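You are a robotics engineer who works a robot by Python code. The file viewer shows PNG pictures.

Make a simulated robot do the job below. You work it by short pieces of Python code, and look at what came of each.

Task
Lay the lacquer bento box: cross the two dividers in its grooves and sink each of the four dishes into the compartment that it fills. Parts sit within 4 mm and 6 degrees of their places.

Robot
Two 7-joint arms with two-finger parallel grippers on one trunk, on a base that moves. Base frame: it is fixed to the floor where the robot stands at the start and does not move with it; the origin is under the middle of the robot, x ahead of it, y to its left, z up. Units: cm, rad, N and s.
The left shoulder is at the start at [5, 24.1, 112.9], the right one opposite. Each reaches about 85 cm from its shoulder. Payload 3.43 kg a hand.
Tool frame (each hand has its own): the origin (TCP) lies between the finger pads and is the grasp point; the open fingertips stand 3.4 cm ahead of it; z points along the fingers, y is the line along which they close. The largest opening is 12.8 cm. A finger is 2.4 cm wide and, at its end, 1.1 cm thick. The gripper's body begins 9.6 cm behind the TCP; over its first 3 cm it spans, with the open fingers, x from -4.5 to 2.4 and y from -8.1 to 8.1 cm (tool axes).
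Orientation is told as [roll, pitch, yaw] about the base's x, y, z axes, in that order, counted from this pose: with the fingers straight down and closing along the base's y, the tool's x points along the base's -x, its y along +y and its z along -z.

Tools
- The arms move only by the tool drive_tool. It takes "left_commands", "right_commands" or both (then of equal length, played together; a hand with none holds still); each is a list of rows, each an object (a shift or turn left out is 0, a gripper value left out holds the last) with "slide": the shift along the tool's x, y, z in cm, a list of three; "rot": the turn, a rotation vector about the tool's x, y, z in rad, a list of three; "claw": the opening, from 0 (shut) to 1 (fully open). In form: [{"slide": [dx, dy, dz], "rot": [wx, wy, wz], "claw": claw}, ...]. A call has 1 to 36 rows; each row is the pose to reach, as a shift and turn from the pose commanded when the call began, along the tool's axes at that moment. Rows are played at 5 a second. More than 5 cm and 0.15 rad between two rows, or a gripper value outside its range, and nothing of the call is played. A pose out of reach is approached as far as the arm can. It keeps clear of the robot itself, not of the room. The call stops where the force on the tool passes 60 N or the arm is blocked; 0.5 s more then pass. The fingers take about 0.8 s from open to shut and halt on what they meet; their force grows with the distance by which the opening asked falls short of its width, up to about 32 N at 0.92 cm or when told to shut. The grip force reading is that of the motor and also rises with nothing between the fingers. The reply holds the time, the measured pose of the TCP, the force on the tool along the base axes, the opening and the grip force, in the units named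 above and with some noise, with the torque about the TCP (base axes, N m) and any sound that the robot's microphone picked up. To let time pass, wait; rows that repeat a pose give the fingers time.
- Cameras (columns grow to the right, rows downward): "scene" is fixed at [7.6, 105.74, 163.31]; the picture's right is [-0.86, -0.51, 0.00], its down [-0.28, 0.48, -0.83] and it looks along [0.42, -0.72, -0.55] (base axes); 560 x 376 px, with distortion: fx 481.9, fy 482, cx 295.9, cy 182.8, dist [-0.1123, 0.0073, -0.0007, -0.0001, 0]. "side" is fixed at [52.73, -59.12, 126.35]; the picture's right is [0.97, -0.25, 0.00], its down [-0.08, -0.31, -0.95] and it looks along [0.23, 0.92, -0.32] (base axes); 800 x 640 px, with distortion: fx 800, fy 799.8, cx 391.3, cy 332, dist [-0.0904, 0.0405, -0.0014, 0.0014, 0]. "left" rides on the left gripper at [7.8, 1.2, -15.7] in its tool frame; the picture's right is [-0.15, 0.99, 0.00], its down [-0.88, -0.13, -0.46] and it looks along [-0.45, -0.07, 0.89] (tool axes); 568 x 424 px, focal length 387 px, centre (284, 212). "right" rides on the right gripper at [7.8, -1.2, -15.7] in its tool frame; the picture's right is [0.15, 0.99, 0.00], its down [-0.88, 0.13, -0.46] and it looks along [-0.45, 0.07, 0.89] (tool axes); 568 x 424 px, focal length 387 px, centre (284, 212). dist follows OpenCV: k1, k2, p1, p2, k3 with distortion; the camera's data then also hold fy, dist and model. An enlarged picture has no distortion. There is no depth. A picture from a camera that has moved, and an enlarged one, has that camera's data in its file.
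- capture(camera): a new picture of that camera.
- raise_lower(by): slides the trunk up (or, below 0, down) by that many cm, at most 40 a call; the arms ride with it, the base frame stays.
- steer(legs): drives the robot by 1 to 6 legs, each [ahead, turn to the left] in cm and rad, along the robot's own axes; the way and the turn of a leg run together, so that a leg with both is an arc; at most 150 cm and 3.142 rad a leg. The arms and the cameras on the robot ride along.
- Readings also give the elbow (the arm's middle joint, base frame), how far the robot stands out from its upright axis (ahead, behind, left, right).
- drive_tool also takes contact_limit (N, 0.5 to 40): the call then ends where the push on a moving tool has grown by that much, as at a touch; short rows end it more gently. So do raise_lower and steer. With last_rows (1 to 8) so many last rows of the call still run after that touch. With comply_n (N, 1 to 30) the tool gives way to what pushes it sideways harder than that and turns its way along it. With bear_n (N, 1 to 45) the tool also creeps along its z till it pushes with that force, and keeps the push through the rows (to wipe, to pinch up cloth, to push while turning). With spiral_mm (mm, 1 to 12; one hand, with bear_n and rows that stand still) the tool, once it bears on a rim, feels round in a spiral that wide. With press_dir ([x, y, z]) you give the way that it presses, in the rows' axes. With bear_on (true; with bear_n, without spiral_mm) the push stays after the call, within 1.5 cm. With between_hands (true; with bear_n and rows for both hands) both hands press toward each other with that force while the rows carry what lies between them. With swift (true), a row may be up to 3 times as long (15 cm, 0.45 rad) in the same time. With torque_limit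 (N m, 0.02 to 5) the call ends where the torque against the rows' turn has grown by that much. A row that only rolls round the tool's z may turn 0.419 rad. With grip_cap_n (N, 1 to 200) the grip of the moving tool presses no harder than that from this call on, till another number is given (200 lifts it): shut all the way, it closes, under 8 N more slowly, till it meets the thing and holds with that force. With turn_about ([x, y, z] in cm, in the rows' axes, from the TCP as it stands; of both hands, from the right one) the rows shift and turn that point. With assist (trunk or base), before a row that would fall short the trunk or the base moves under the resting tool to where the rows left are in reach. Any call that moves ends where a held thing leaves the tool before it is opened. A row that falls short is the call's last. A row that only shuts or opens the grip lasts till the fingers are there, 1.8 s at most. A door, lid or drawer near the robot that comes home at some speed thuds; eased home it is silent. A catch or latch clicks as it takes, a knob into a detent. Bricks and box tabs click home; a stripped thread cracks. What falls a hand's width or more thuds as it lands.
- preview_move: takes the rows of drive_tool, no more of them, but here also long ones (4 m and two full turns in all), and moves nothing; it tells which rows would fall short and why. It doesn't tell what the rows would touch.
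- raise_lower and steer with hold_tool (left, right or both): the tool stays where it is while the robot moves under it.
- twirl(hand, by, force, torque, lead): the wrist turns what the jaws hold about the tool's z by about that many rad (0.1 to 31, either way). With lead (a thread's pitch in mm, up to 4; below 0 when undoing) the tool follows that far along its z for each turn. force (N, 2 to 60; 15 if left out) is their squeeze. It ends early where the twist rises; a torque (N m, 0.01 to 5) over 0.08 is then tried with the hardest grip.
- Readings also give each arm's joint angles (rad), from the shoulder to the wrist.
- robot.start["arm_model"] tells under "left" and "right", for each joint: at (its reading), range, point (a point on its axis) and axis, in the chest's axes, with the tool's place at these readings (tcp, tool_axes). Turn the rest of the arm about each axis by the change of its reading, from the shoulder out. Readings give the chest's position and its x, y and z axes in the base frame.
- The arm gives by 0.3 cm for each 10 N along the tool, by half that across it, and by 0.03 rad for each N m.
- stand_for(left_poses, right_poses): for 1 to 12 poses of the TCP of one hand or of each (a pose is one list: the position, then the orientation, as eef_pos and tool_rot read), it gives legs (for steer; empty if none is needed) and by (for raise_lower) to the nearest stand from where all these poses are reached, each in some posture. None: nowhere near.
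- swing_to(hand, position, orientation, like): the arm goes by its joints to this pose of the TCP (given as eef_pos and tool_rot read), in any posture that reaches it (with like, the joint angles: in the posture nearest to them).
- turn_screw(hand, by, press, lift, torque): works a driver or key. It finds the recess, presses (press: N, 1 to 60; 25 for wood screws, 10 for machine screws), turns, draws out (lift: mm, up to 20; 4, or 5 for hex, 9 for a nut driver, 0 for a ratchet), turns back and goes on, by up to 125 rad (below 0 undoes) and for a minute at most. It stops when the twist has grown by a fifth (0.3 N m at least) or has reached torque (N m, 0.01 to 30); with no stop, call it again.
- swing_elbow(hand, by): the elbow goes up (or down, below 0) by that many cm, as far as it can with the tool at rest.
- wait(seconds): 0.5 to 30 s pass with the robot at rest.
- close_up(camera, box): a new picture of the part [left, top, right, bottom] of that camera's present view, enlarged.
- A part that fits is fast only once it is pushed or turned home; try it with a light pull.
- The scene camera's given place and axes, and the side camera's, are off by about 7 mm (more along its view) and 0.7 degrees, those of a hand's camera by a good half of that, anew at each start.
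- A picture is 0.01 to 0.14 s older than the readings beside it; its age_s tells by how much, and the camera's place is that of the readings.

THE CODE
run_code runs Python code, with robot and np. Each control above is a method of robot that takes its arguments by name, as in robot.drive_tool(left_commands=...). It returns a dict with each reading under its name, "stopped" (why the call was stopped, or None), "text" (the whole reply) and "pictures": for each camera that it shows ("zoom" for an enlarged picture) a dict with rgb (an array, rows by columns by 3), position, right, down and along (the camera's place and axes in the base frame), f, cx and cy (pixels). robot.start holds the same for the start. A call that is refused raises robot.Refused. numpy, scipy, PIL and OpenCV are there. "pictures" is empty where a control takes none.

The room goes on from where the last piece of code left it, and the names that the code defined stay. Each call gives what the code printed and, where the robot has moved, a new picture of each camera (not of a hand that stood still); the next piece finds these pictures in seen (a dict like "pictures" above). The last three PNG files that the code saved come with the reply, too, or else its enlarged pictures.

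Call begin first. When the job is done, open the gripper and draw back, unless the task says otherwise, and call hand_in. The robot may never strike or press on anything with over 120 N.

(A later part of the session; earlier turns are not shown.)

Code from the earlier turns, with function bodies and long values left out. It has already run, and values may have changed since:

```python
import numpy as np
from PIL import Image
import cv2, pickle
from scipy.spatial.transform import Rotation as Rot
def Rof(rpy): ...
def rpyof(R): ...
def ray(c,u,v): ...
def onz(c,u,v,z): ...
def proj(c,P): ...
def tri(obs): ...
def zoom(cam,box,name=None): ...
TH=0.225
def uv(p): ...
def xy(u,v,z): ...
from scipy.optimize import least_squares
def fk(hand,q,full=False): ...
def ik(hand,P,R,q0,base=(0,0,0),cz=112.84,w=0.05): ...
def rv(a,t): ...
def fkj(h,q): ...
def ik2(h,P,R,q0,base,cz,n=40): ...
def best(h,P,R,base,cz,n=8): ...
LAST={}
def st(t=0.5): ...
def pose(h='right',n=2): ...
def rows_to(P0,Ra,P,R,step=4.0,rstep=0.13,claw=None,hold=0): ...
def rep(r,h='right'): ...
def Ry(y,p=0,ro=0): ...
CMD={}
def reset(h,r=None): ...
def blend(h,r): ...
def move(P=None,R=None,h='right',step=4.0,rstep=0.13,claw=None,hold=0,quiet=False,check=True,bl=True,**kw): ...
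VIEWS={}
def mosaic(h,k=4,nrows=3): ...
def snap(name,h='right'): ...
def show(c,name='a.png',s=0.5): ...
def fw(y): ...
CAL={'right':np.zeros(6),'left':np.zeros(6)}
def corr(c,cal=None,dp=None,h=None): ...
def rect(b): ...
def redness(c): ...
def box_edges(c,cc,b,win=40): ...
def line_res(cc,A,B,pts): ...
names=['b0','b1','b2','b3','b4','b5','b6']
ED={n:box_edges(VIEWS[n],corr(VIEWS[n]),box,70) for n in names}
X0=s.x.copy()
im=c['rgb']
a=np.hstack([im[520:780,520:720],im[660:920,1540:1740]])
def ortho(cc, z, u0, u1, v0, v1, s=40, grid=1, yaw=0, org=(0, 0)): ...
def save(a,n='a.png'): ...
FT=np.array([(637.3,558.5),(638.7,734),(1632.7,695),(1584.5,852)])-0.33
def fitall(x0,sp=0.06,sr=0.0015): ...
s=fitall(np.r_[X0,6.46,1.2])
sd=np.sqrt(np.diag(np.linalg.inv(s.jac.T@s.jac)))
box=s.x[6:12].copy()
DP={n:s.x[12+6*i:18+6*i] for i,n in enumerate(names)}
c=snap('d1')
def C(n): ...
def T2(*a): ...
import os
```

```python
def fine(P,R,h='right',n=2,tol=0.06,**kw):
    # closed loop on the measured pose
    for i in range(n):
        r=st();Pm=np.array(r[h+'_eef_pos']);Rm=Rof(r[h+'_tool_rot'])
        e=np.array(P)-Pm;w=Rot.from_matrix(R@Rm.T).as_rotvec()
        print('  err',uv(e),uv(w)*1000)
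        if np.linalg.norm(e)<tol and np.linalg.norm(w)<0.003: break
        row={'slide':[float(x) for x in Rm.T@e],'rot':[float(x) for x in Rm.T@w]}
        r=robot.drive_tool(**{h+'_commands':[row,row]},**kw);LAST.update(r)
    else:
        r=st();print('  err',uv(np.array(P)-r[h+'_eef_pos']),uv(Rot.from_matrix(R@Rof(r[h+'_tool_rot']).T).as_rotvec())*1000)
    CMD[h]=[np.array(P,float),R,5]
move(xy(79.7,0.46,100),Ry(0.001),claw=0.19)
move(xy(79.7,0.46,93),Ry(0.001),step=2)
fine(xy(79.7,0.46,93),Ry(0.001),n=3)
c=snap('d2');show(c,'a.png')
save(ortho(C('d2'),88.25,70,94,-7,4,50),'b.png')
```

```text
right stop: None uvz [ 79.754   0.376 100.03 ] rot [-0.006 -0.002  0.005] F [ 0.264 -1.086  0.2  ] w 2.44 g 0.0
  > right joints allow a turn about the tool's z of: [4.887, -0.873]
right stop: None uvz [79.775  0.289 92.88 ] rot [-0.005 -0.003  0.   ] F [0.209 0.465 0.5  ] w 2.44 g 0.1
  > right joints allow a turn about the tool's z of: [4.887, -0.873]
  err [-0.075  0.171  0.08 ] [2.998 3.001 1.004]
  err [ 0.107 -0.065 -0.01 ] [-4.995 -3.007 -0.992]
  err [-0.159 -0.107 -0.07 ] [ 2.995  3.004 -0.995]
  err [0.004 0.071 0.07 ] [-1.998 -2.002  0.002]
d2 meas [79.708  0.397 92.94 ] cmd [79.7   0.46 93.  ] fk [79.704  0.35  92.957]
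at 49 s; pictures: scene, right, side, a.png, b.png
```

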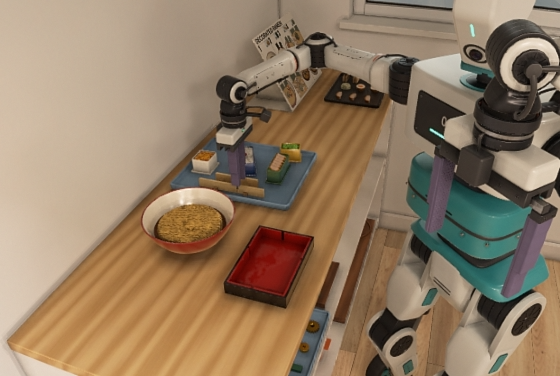

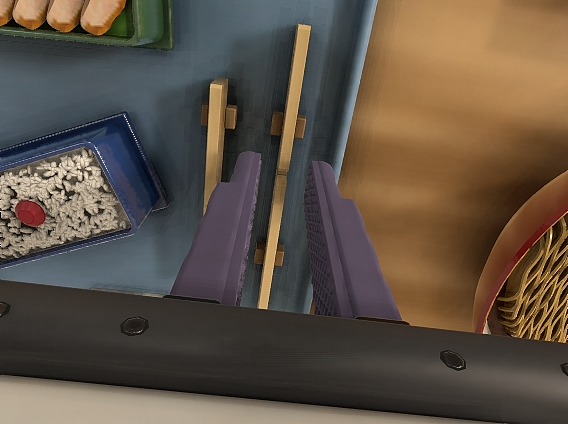

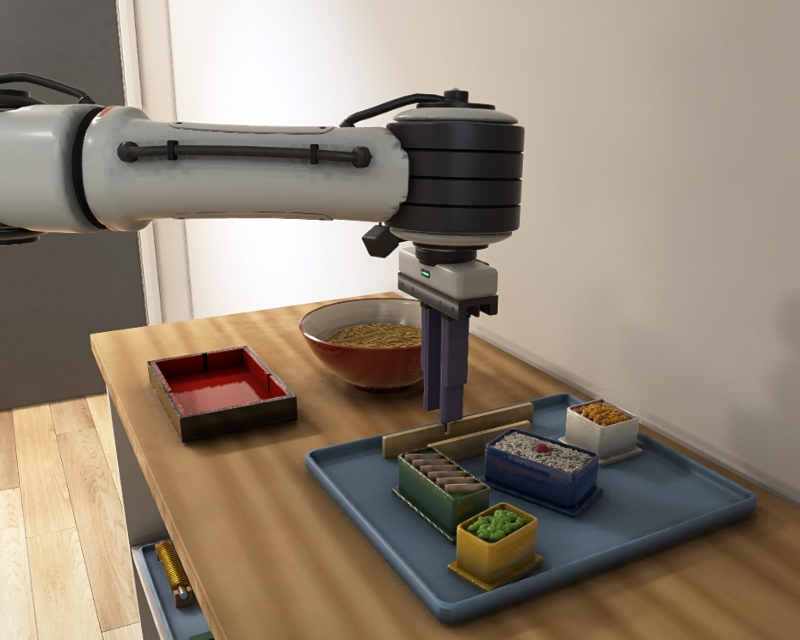

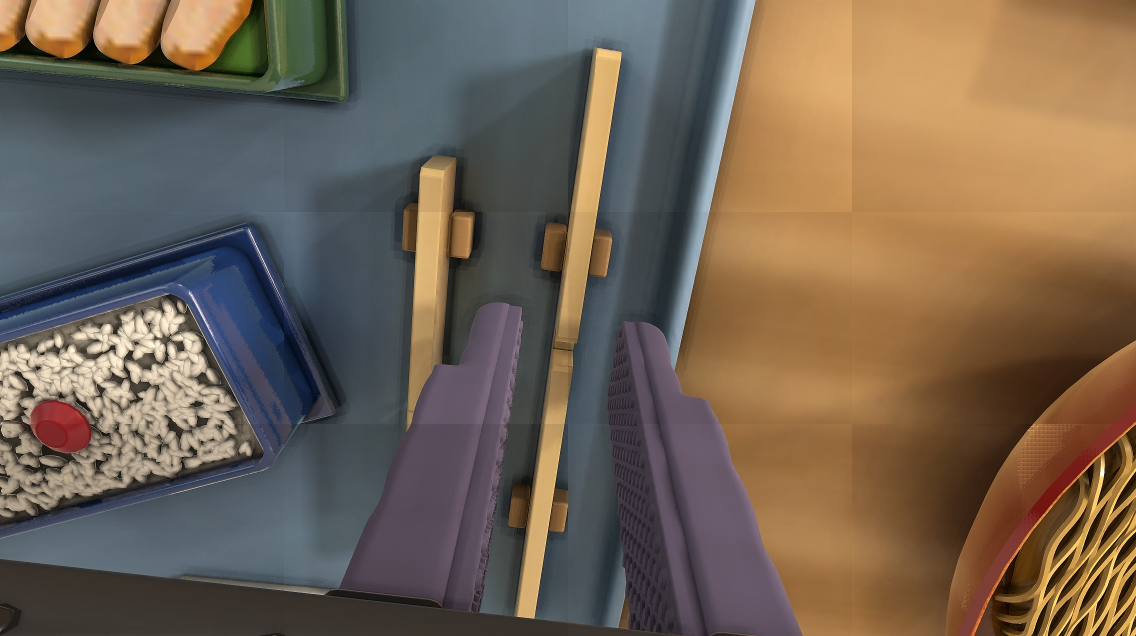

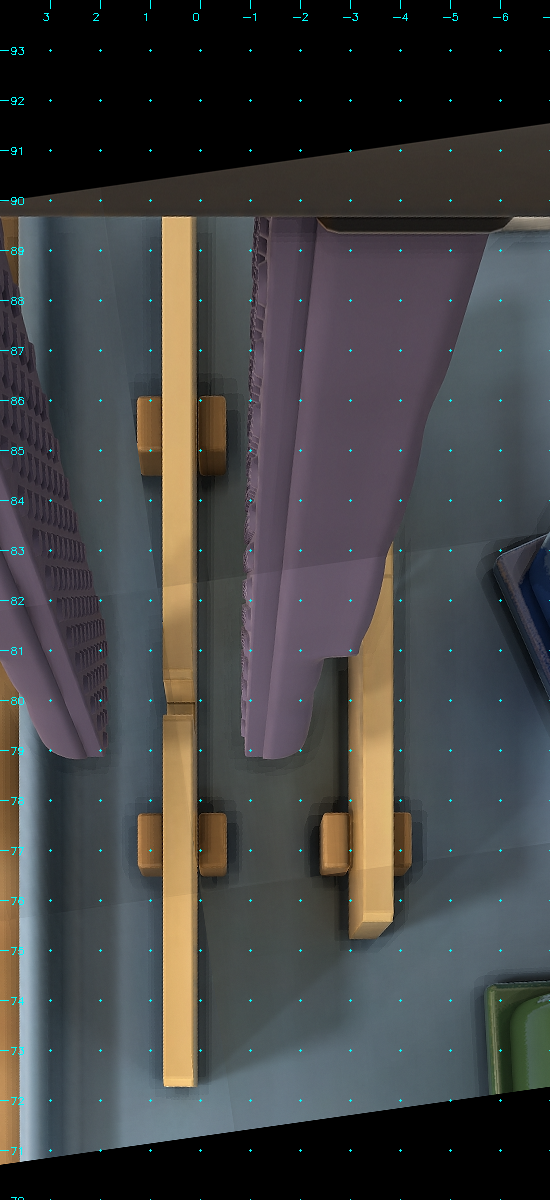

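```python
r=move(xy(79.7,0.46,90.1),Ry(0.001),step=1,contact_limit=5)
if not r['stopped']:
    r=move(claw=0.0,hold=2)
    c=snap('d3');show(c,'a.png')
    r=move(xy(79.7,0.46,92),step=0.5,contact_limit=12)
    if not r['stopped']: r=move(xy(79.7,0.46,99),step=2)
```

```text
right stop: None uvz [79.448  0.292 90.11 ] rot [0.002 0.002 0.001] F [ 0.796 -1.003 -0.4  ] w 2.44 g 0.0
  > right joints allow a turn about the tool's z of: [4.887, -0.873]
right stop: None uvz [79.442  0.314 90.11 ] rot [0.004 0.002 0.003] F [0.315 0.031 0.4  ] w 0.53 g 32.3
  > right joints allow a turn about the tool's z of: [4.887, -0.873]
d3 meas [79.442  0.314 90.11 ] cmd [79.622  0.412 90.103] fk [79.513  0.372 90.17 ]
right stop: None uvz [79.758  0.437 92.09 ] rot [0.004 0.001 0.001] F [0.164 0.27  0.2  ] w 0.53 g 32.1
  > right joints allow a turn about the tool's z of: [4.887, -0.873]
right stop: None uvz [79.788  0.481 99.24 ] rot [0.002 0.004 0.001] F [ 1.086  0.264 -1.6  ] w 0.53 g 32.2
  > right joints allow a turn about the tool's z of: [4.887, -0.873]
at 55 s; pictures: scene, right, side, a.png
```

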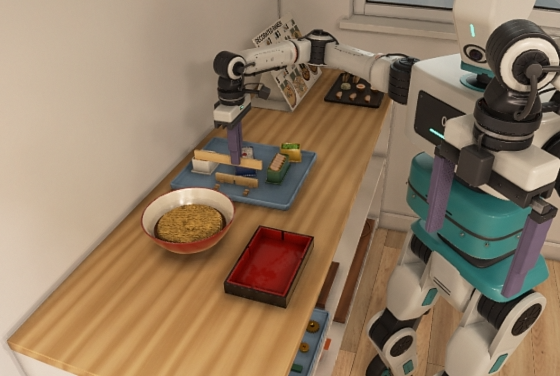

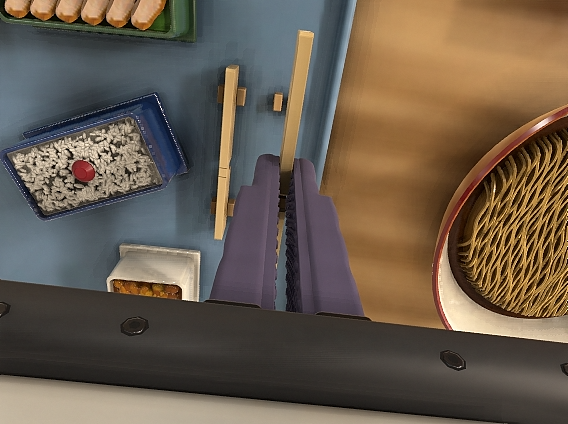

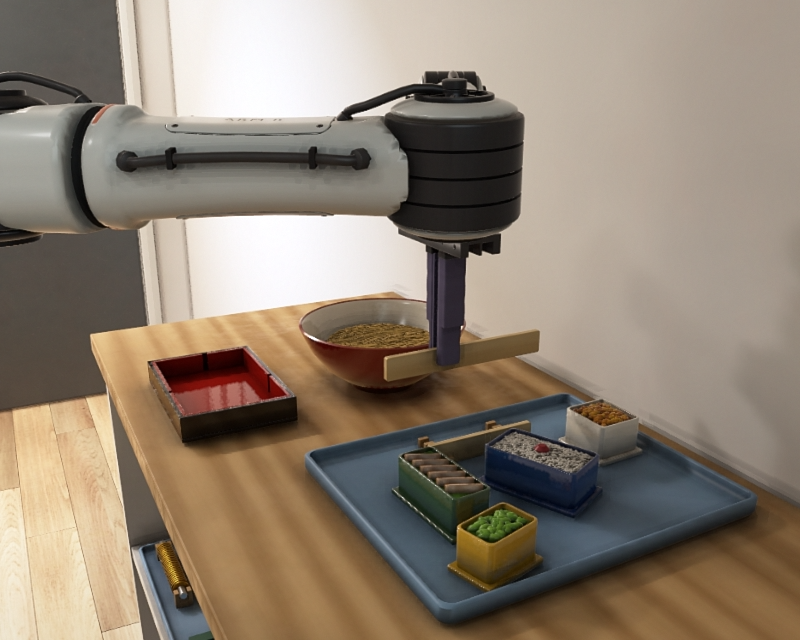

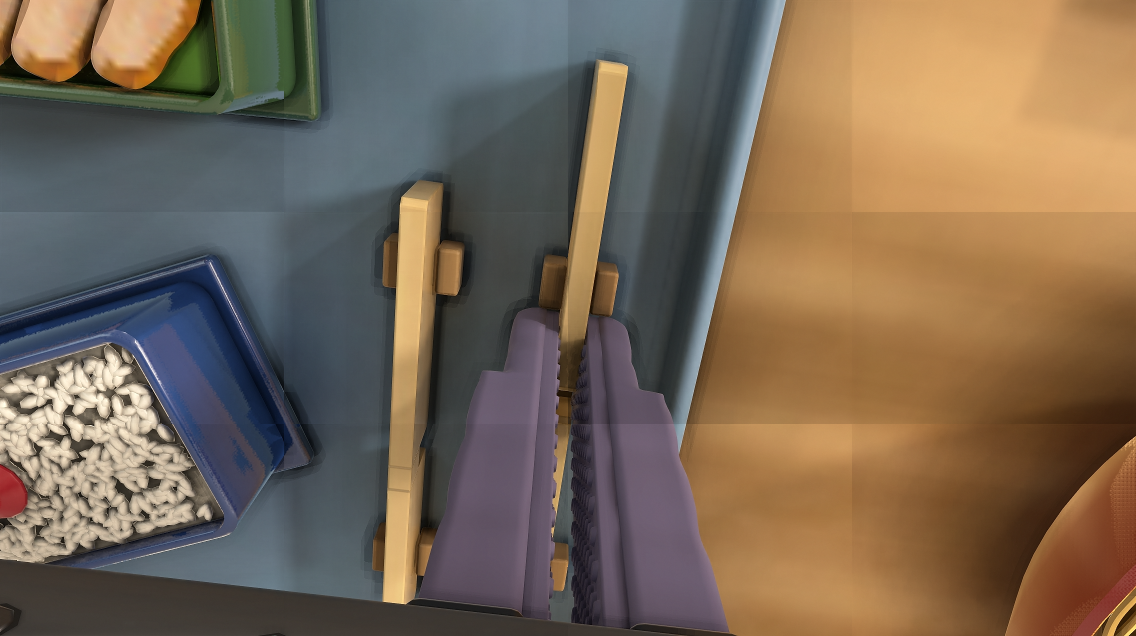

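```python
def BX(a,b,z): return xy(box[0],box[1],z)+fw(box[2])*a+fw(box[2]+np.pi/2)*b
def toB(p):
    d=np.array(p)-xy(box[0],box[1],0);return np.array([d@fw(box[2]),d@fw(box[2]+np.pi/2),d[2]])
YL=box[2]+np.pi/2
move(xy(76,2,102),Ry(0))
move(xy(63,12,102),Ry(0.9),rstep=0.1)
move(BX(0.73,-2.62,100),Ry(YL),rstep=0.1)
move(BX(0.73,-2.62,93.8),Ry(YL),step=1.5,contact_limit=4)
c=snap('p0');show(c,'a.png')
z=zoom('side',[150,330,290,440],'b.png')
z=zoom('scene',[220,215,325,310],'c.png')
```

```text
right stop: None uvz [ 76.032   1.997 101.88 ] rot [0.002 0.002 0.001] F [ 0.493  0.81  -0.2  ] w 0.53 g 31.9
  > right joints allow a turn about the tool's z of: [4.887, -1.047]
right stop: None uvz [ 63.261  11.998 101.95 ] rot [ 0.005 -0.002  0.901] F [-0.727 -0.039  0.4  ] w 0.53 g 32.2
  > right joints allow a turn about the tool's z of: [5.236, -0.698]
right stop: None uvz [61.484 23.279 99.96 ] rot [ 0.    -0.001  1.554] F [ 0.406 -0.914  0.6  ] w 0.53 g 32.3
  > right joints allow a turn about the tool's z of: [5.76, -0.175]
right stop: None uvz [61.742 23.2   93.95 ] rot [0.    0.    1.554] F [-0.27   0.164 -1.9  ] w 0.53 g 32.5
  > right joints allow a turn about the tool's z of: [5.76, -0.175]
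p0 meas [61.733 23.202 93.94 ] cmd [61.674 23.136 93.825] fk [61.557 23.193 93.918]
at 63 s; pictures: scene, right, side, a.png, b.png, c.png
```

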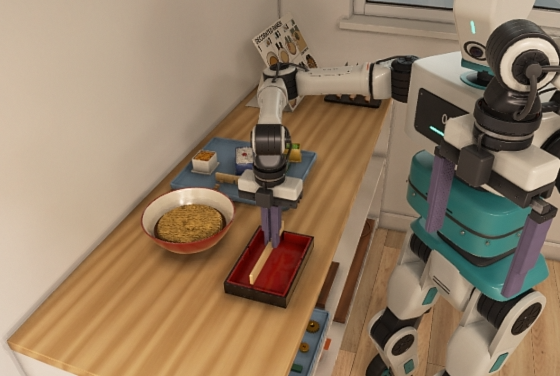

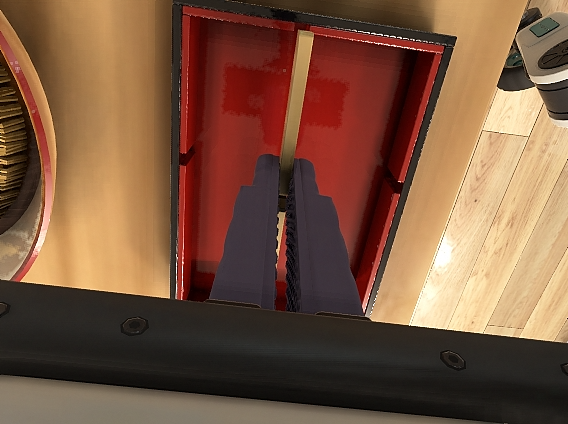

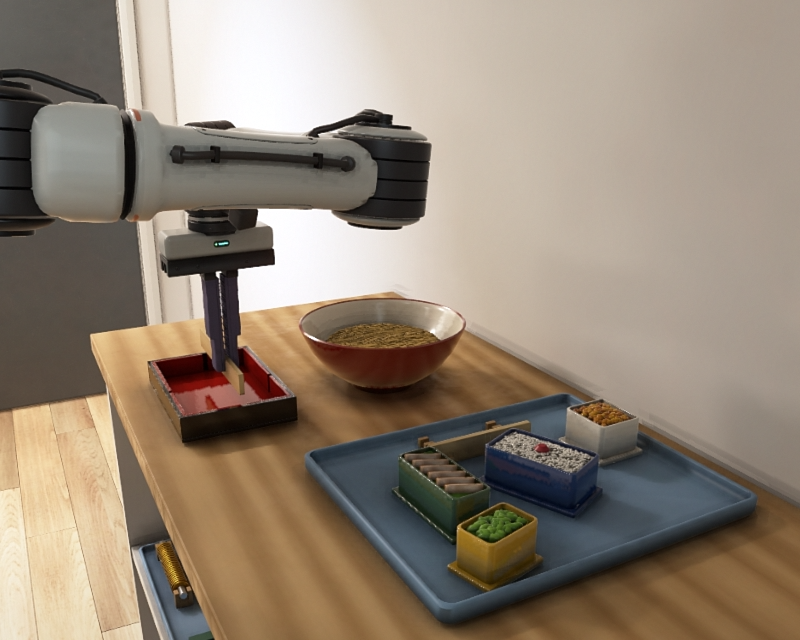

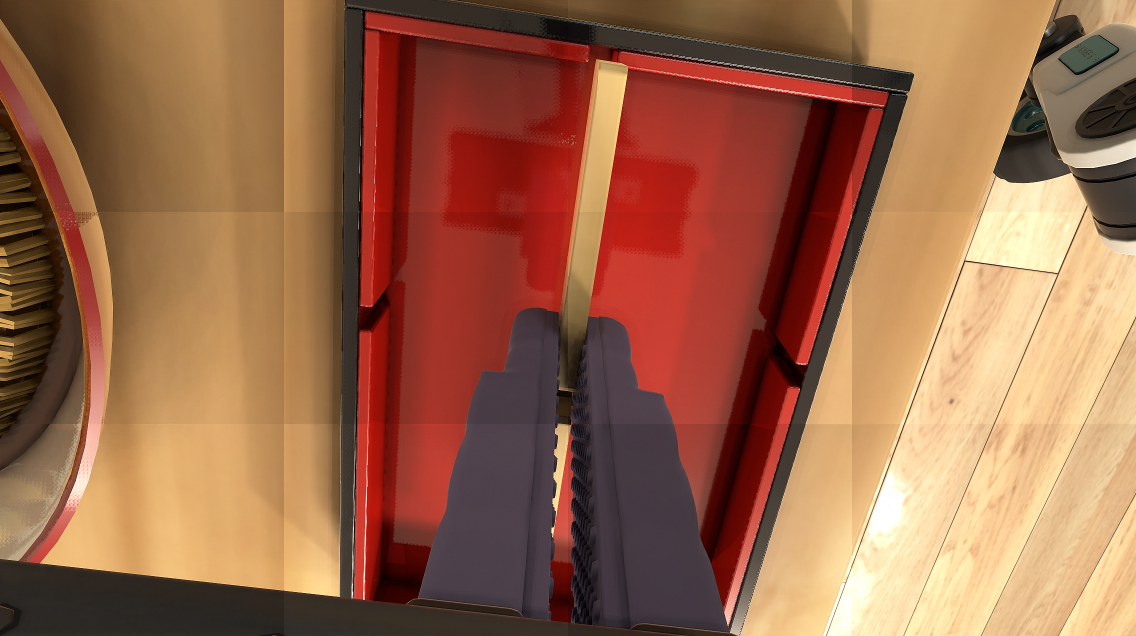

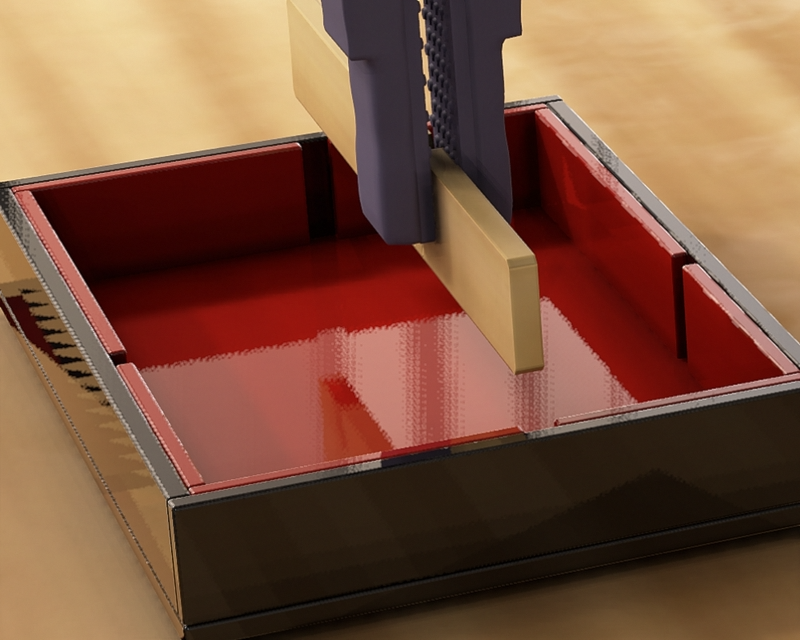

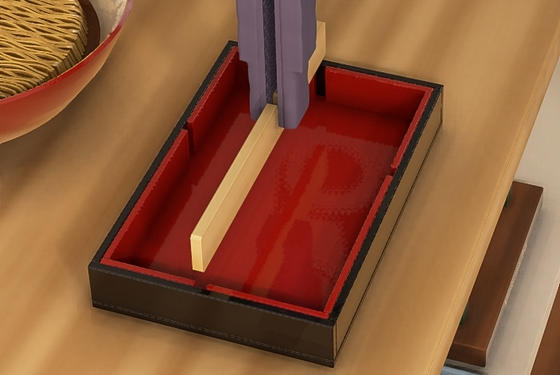

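```python
def fitbox(c,b0=None,win=30,free_z=False):
    b=np.array(box if b0 is None else b0);cc=corr(c)
    for it in range(2):
        E=box_edges(c,cc,b,win)
        def f(x):
            bb=b.copy();bb[:3]=x[:3];bb[5]=x[3];K=rect(bb)
            return np.concatenate([line_res(cc,K[e],K[(e+1)%4],E[e]) for e in range(4) if len(E[e])>3]+[(x-np.r_[box[:3],box[5]])/[3,3,0.3,0.05]])
        s=least_squares(f,np.r_[b[:3],b[5]],loss='soft_l1');b[:3]=s.x[:3];b[5]=s.x[3]
    print('box',np.round(b[[0,1,2,5]],4),[len(e) for e in E],'res',np.median(abs(s.fun)).round(2))
    return b
def toolcam(c):
    cc=corr(c);R=c['R'];d=dict(cc)
    d.update(position=R.T@(cc['position']-c['P']),right=R.T@cc['right'],down=R.T@cc['down'],along=R.T@cc['along']);return d
def ortho_tool(c,zt,x0,x1,y0,y1,s=100):
    tc=toolcam(c)
    xs=x1-(np.arange(int((x1-x0)*s))+0.5)/s;ys=y0+(np.arange(int((y1-y0)*s))+0.5)/s
    XX,YY=np.meshgrid(xs,ys,indexing='ij');p=proj(tc,np.c_[XX.ravel(),YY.ravel(),np.full(XX.size,zt)]).reshape(XX.shape+(2,)).astype(np.float32)
    o=cv2.remap(c['rgb'],p[...,0],p[...,1],cv2.INTER_CUBIC)
    for x in np.arange(np.ceil(x0),x1):
        cv2.putText(o,'%g'%x,(2,int((x1-x)*s)+4),0,0.35,(0,255,255),1)
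        for y in np.arange(np.ceil(y0),y1): cv2.circle(o,(int((y-y0)*s),int((x1-x)*s)),1,(0,255,255),-1)
    for y in np.arange(np.ceil(y0),y1): cv2.putText(o,'%g'%y,(int((y-y0)*s)-5,12),0,0.35,(0,255,255),1)
    return o
c=VIEWS['p0'];bb=fitbox(c)
def relbox(c,bb,pt):
    p=c['P']+c['R']@np.array(pt,float);d=p-xy(bb[0],bb[1],bb[5]);return np.array([d@fw(bb[2]),d@fw(bb[2]+np.pi/2),d[2]])
print(relbox(c,bb,[7.15,0,4.5]),relbox(c,bb,[-12.4,0,4.5]))
print(toolcam(c)['position'])
save(np.hstack([ortho_tool(c,1.85,-2,8.5,-1.5,1.5),ortho_tool(c,4.5,-2,8.5,-1.5,1.5),ortho_tool(c,c['P'][2]-bb[5],-2,8.5,-1.5,1.5)]),'a.png')
```

```text
box [61.042 25.752 -0.013 88.27 ] [0, 22, 0, 23] res 0.11
[ 0.709 -9.691  1.17 ] [0.749 9.859 1.17 ]
[  7.537  -0.78  -15.669]
at 63 s; pictures: a.png
```

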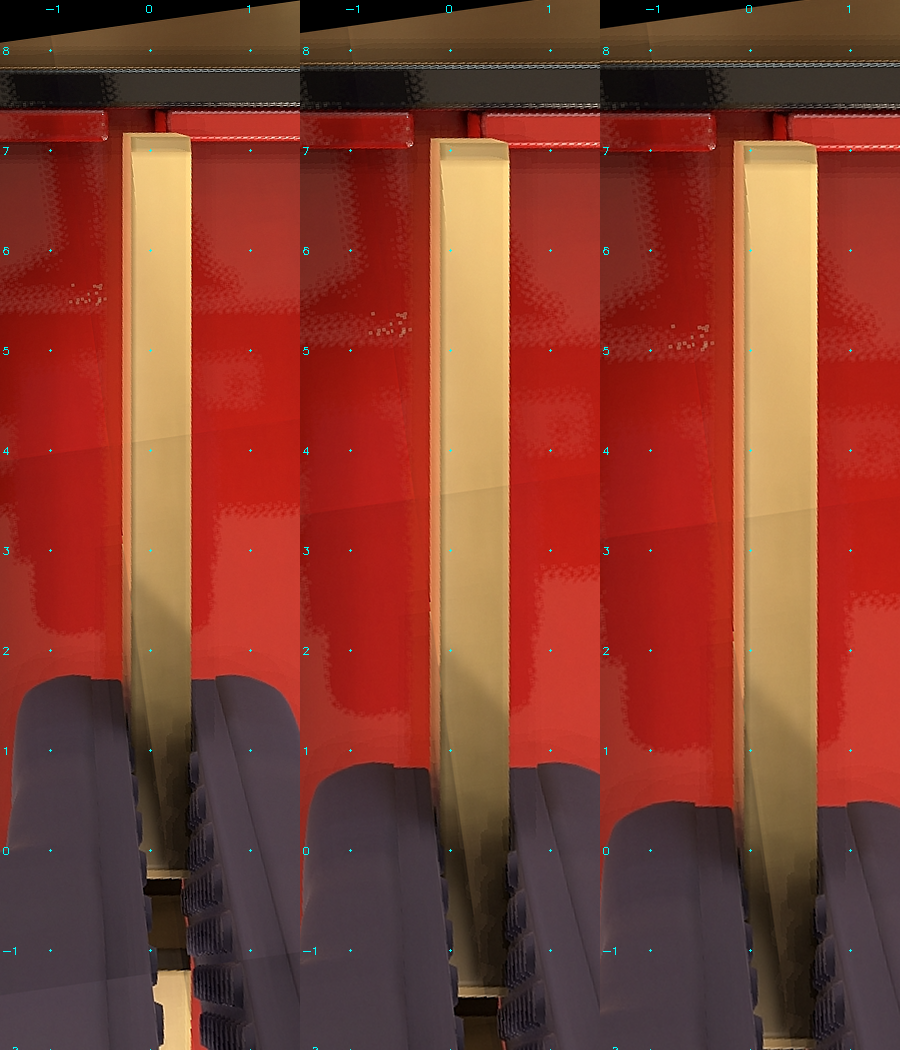

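```python
def nudge(d=(0,0,0),w=(0,0,0),h='right',n=2,hold=1,quiet=True,claw=None,**kw):
    # d, w in box axes, relative to the commanded pose
    Bm=rv([0,0,1],TH+box[2]);P0,Ra,k=CMD[h];P=P0+Bm@np.array(d,float);R=Rot.from_rotvec(Bm@np.array(w,float)).as_matrix()@Ra
    dd=Ra.T@(P-P0);ww=Rot.from_matrix(Ra.T@R).as_rotvec()
    rows=[{'slide':[float(x) for x in dd*i/n],'rot':[float(x) for x in ww*i/n]} for i in list(range(1,n+1))+[n]*hold]
    if claw is not None:
        for row in rows: row['claw']=claw
    r=robot.drive_tool(**{h+'_commands':rows},**kw);LAST.update(r)
    if r['stopped'] or 'bear_n' in kw or 'comply_n' in kw: reset(h,r)
    else: CMD[h]=[P,R,k]
    repB(r,h);return r
def repB(r,h='right'):
    Bm=rv([0,0,1],TH+box[2])
    print('stop:',r['stopped'],'B',toB(r[h+'_eef_pos']),'rot',np.array(r[h+'_tool_rot'])-[0,0,TH+box[2]],'F',Bm.T@r[h+'_force'],'T',Bm.T@r[h+'_ft_torque'],'w',r[h+'_gripper_width'],r[h+'_finger_force'])
    for l in r['text'].split('\n'):
        if not any(l.startswith(k) for k in ('clock','left_','right_','trunk travel','robot x','stands out','chest','right joints','left joints')): print('  >',l)
def chkL(name):
    c=snap(name);bb=fitbox(c,win=18)
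    a,b=relbox(c,bb,[7.12,0.11,4.5]),relbox(c,bb,[-12.43,0.11,4.5]);print('ends',a,b);return c,bb,a,b
nudge((0.08,-0.12,-0.8),n=3)
c,bb,a,b=chkL('p1')
```

```text
stop: None B [ 0.778 -2.648 93.03 ] rot [0.    0.    1.569] F [-0.391  0.084 -0.2  ] T [-0.005 -0.071  0.03 ] w 0.53 31.5
p1 meas [61.713 23.073 93.03 ] cmd [61.753 23.015 93.025] fk [61.546 23.022 93.036]
box [60.926 25.753 -0.013 88.192] [0, 18, 0, 18] res 0.11
ends [ 0.695 -9.79   0.338] [0.739 9.76  0.338]
at 65 s; pictures: scene, right, side, 266_zoom.png, 267_zoom.png, 268_zoom.png
```

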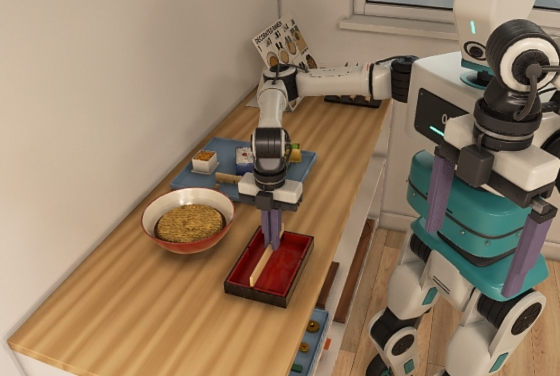

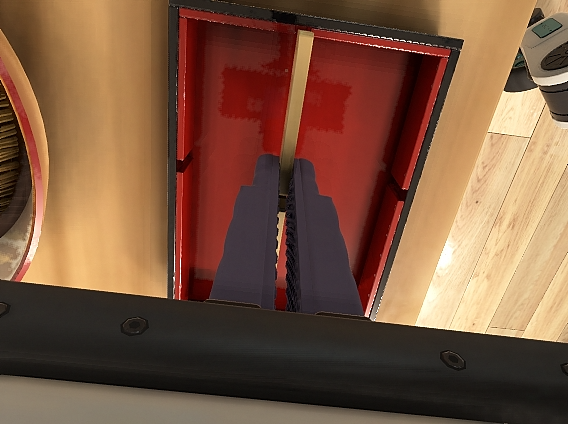

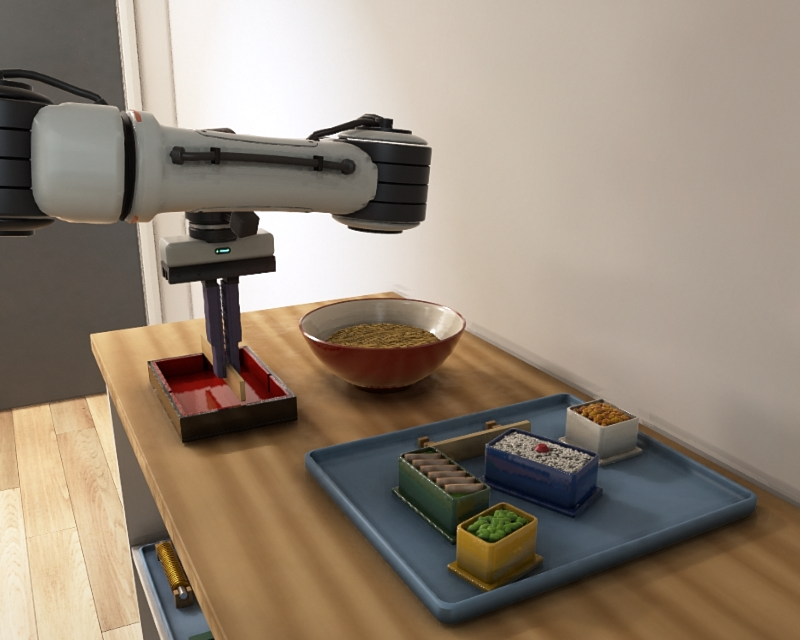

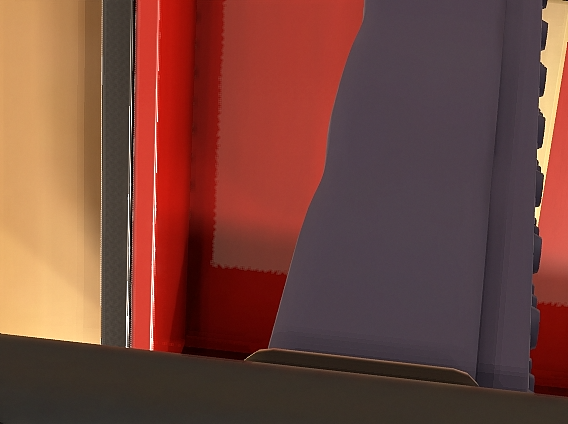

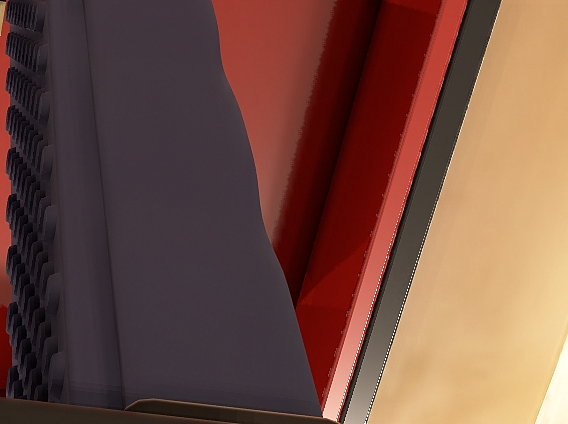

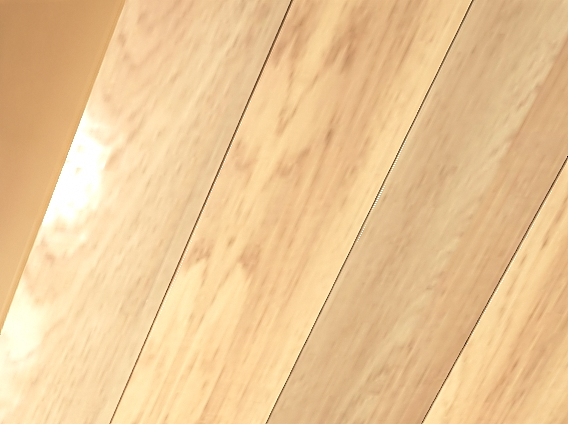

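```python
nudge((0.013,-0.02,0),(0,0,0.002),n=1)
r=nudge((0,0,-1.0),n=8,contact_limit=3)
c,bb,a,b=chkL('p2')
z=zoom('side',[150,330,290,440],'b.png')
z=zoom('scene',[220,215,325,310],'c.png')
save(ortho_tool(c,c['P'][2]-bb[5],3,8.5,-3,3),'a.png')
```

```text
stop: None B [ 0.742 -2.579 93.01 ] rot [0.    0.    1.567] F [-0.433 -0.111  0.9  ] T [-0.01   0.002  0.05 ] w 0.53 31.9
stop: stopped in row 4 (right hand): the force on the tool changed by as much as was asked; the commanded pose now lies on the row's line, as far along as the tool got B [ 0.853 -2.634 92.76 ] rot [0.    0.    1.569] F [-0.824 -0.027  0.1  ] T [-0.022 -0.006  0.01 ] w 0.53 32.4
  > stopped in row 4 (right hand): the force on the tool changed by as much as was asked; the commanded pose now lies on the row's line, as far along as the tool got
p2 meas [61.783 23.108 92.76 ] cmd [61.783 23.108 92.76 ] fk [61.712 22.945 92.765]
box [60.894 25.753 -0.011 88.175] [0, 19, 0, 20] res 0.11
ends [ 0.783 -9.755  0.084] [0.853 9.795 0.084]
at 67 s; pictures: scene, right, side, b.png, c.png, a.png
```

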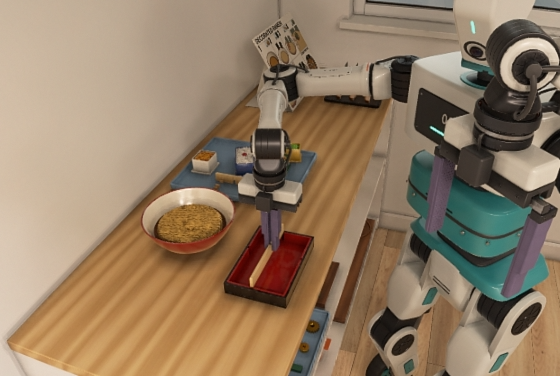

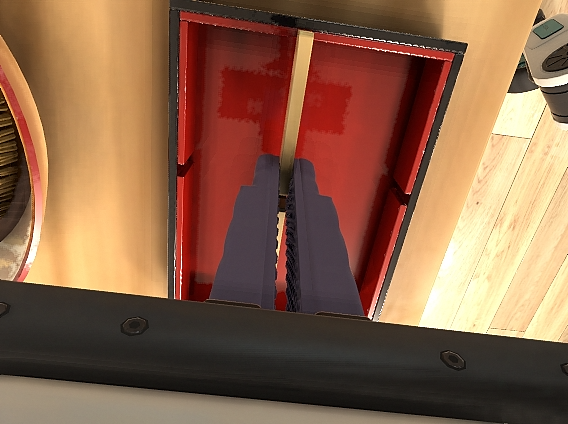

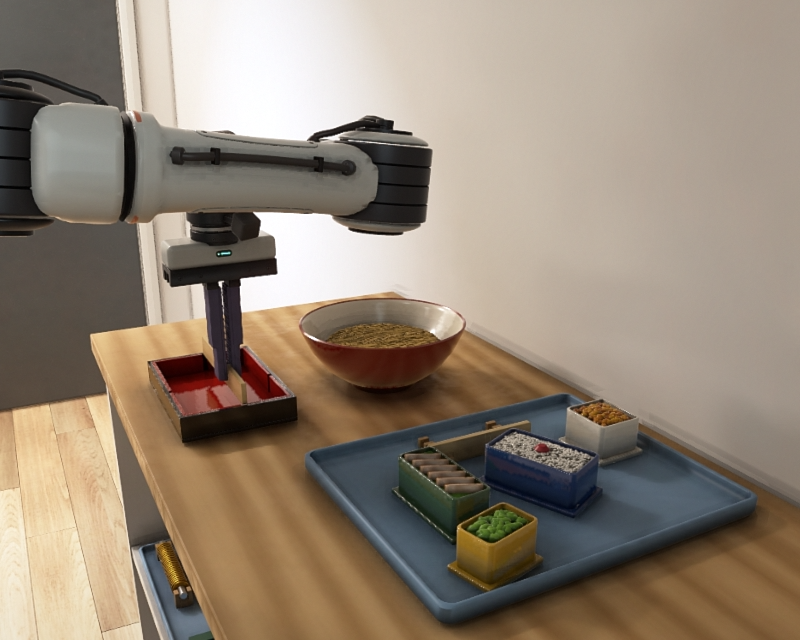

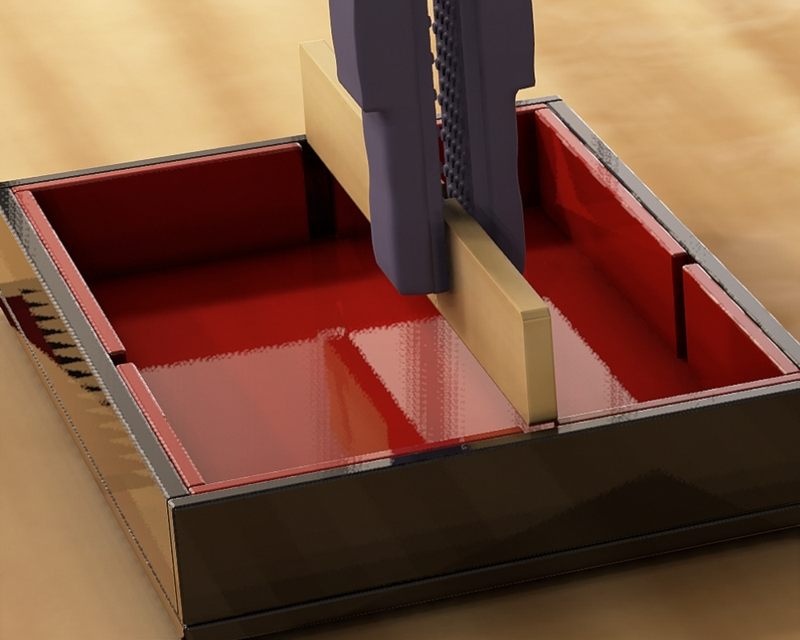

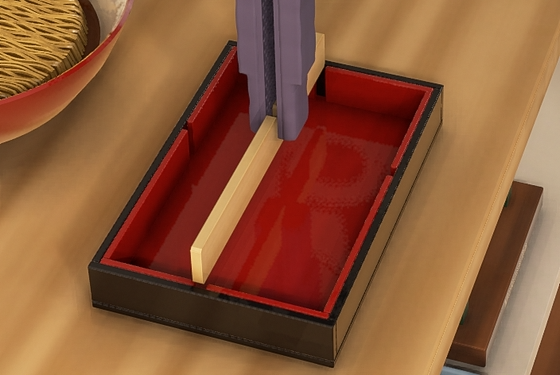

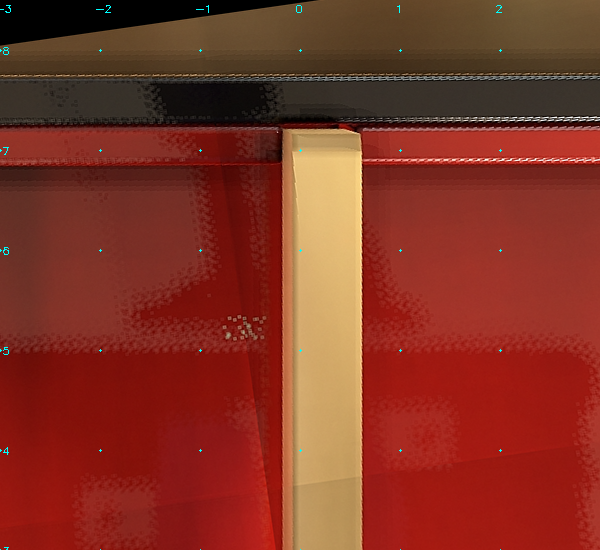

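```python
nudge((-0.07,0.04,0.15),(0,0,0.004),n=2)
c,bb,a,b=chkL('p3')
z=zoom('side',[195,335,255,380],'b.png')
z=zoom('scene',[240,270,280,300],'c.png')
save(np.hstack([ortho_tool(c,c['P'][2]-bb[5],3,8.5,-3,3),ortho_tool(c,1.85,3,8.5,-3,3)]),'a.png')
```

```text
stop: None B [ 0.888 -2.611 92.83 ] rot [0.001 0.001 1.579] F [-0.209  0.454 -0.2  ] T [-0.013  0.034  0.01 ] w 0.53 32.0
p3 meas [61.811 23.143 92.84 ] cmd [61.713 23.149 92.91 ] fk [61.64  23.041 92.84 ]
box [60.997 25.752 -0.012 88.298] [0, 19, 0, 21] res 0.09
ends [ 0.771 -9.724  0.049] [0.663 9.826 0.029]
at 68 s; pictures: scene, side, b.png, c.png, a.png
```

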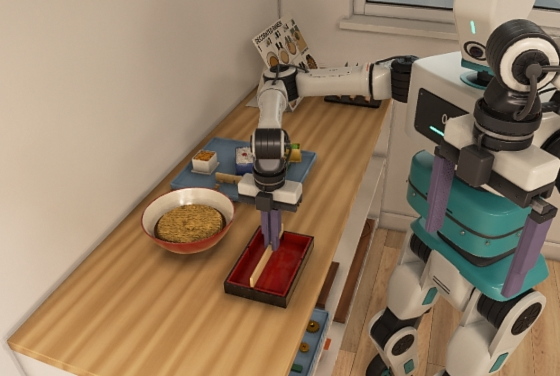

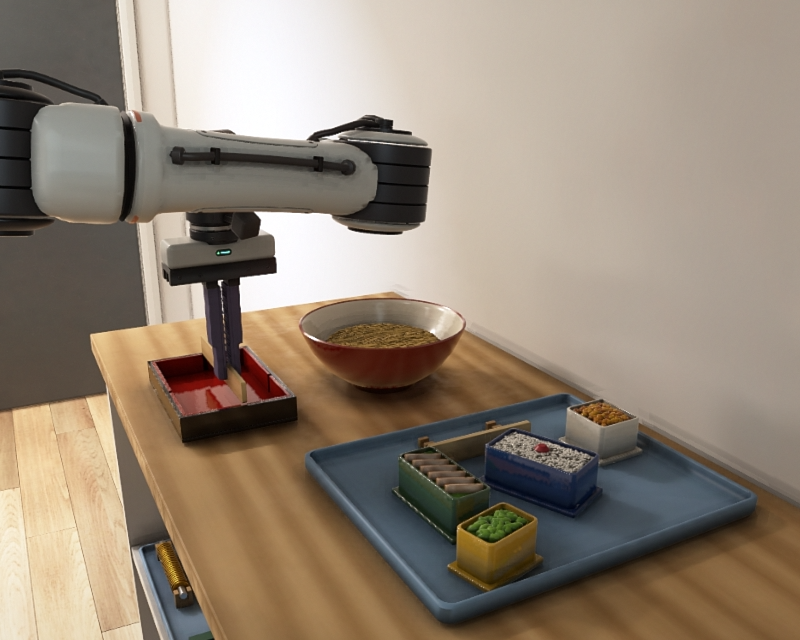

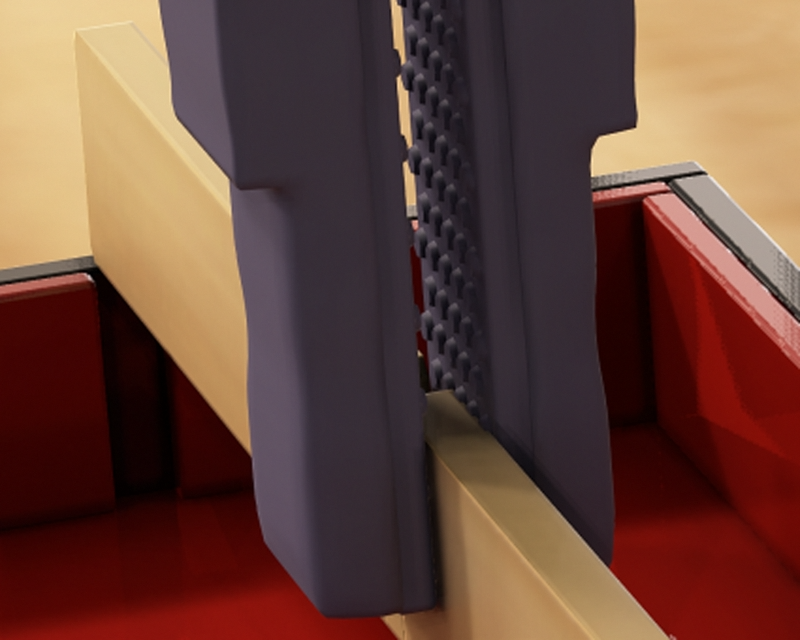

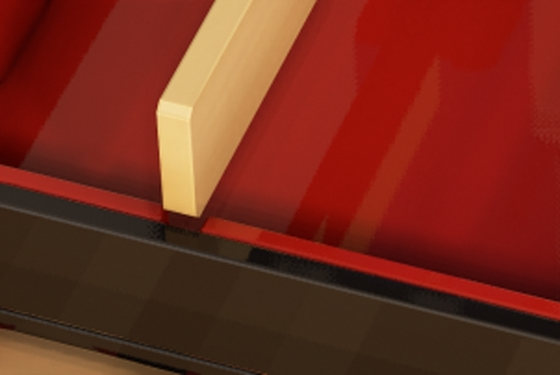

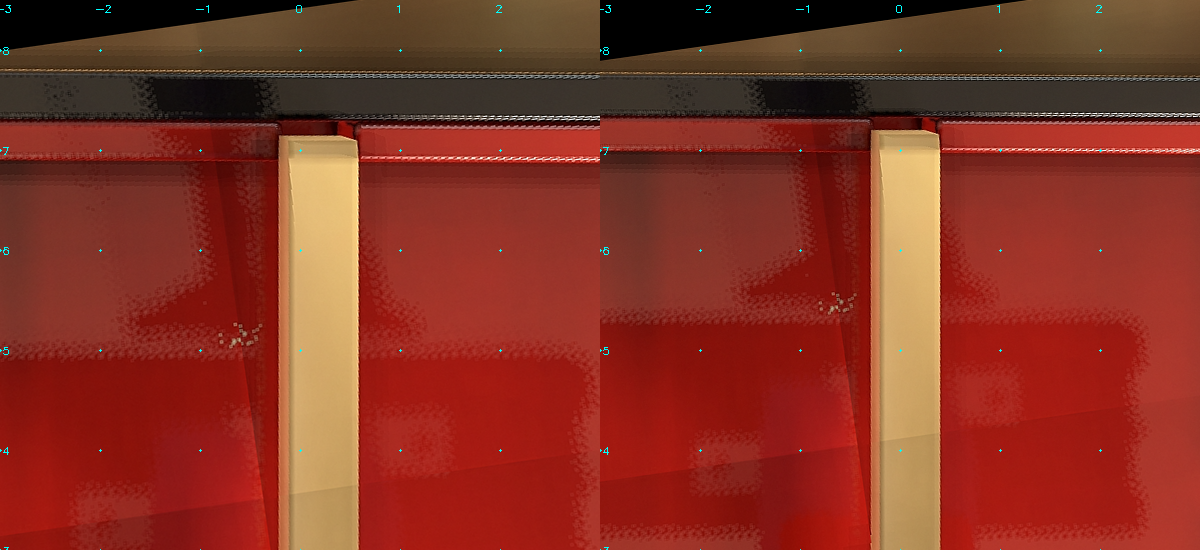

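```python
nudge((0,0,0),(0,0,-0.004),n=1)
c,bb,a,b=chkL('p4')
r=nudge((0,0,-0.7),n=8,contact_limit=4)
c,bb,a,b=chkL('p5')
z=zoom('side',[195,335,255,380],'b.png')
z=zoom('scene',[240,270,280,300],'c.png')
save(np.hstack([ortho_tool(c,c['P'][2]-bb[5],3,8.5,-3,3),ortho_tool(c,1.85,3,8.5,-3,3)]),'a.png')
```

```text
stop: None B [ 0.88  -2.599 92.84 ] rot [0.001 0.001 1.579] F [-0.391  0.084 -0.2  ] T [-0.008  0.012  0.01 ] w 0.53 32.1
p4 meas [61.809 23.133 92.83 ] cmd [61.713 23.149 92.91 ] fk [61.64  23.041 92.84 ]
box [61.    25.752 -0.012 88.3  ] [0, 18, 0, 18] res 0.11
ends [ 0.766 -9.734  0.038] [0.658 9.816 0.018]
stop: None B [ 0.704 -2.755 92.29 ] rot [ 0.    -0.009  1.576] F [0.314 0.035 1.8  ] T [0.31  0.015 0.   ] w 0.53 32.1
p5 meas [61.625 23.001 92.29 ] cmd [61.713 23.149 92.21 ] fk [61.549 22.981 92.277]
box [61.047 25.752 -0.012 88.231] [0, 19, 0, 23] res 0.11
ends [ 0.532 -9.832 -0.491] [ 0.446  9.717 -0.354]
at 72 s; pictures: scene, right, side, b.png, c.png, a.png
```

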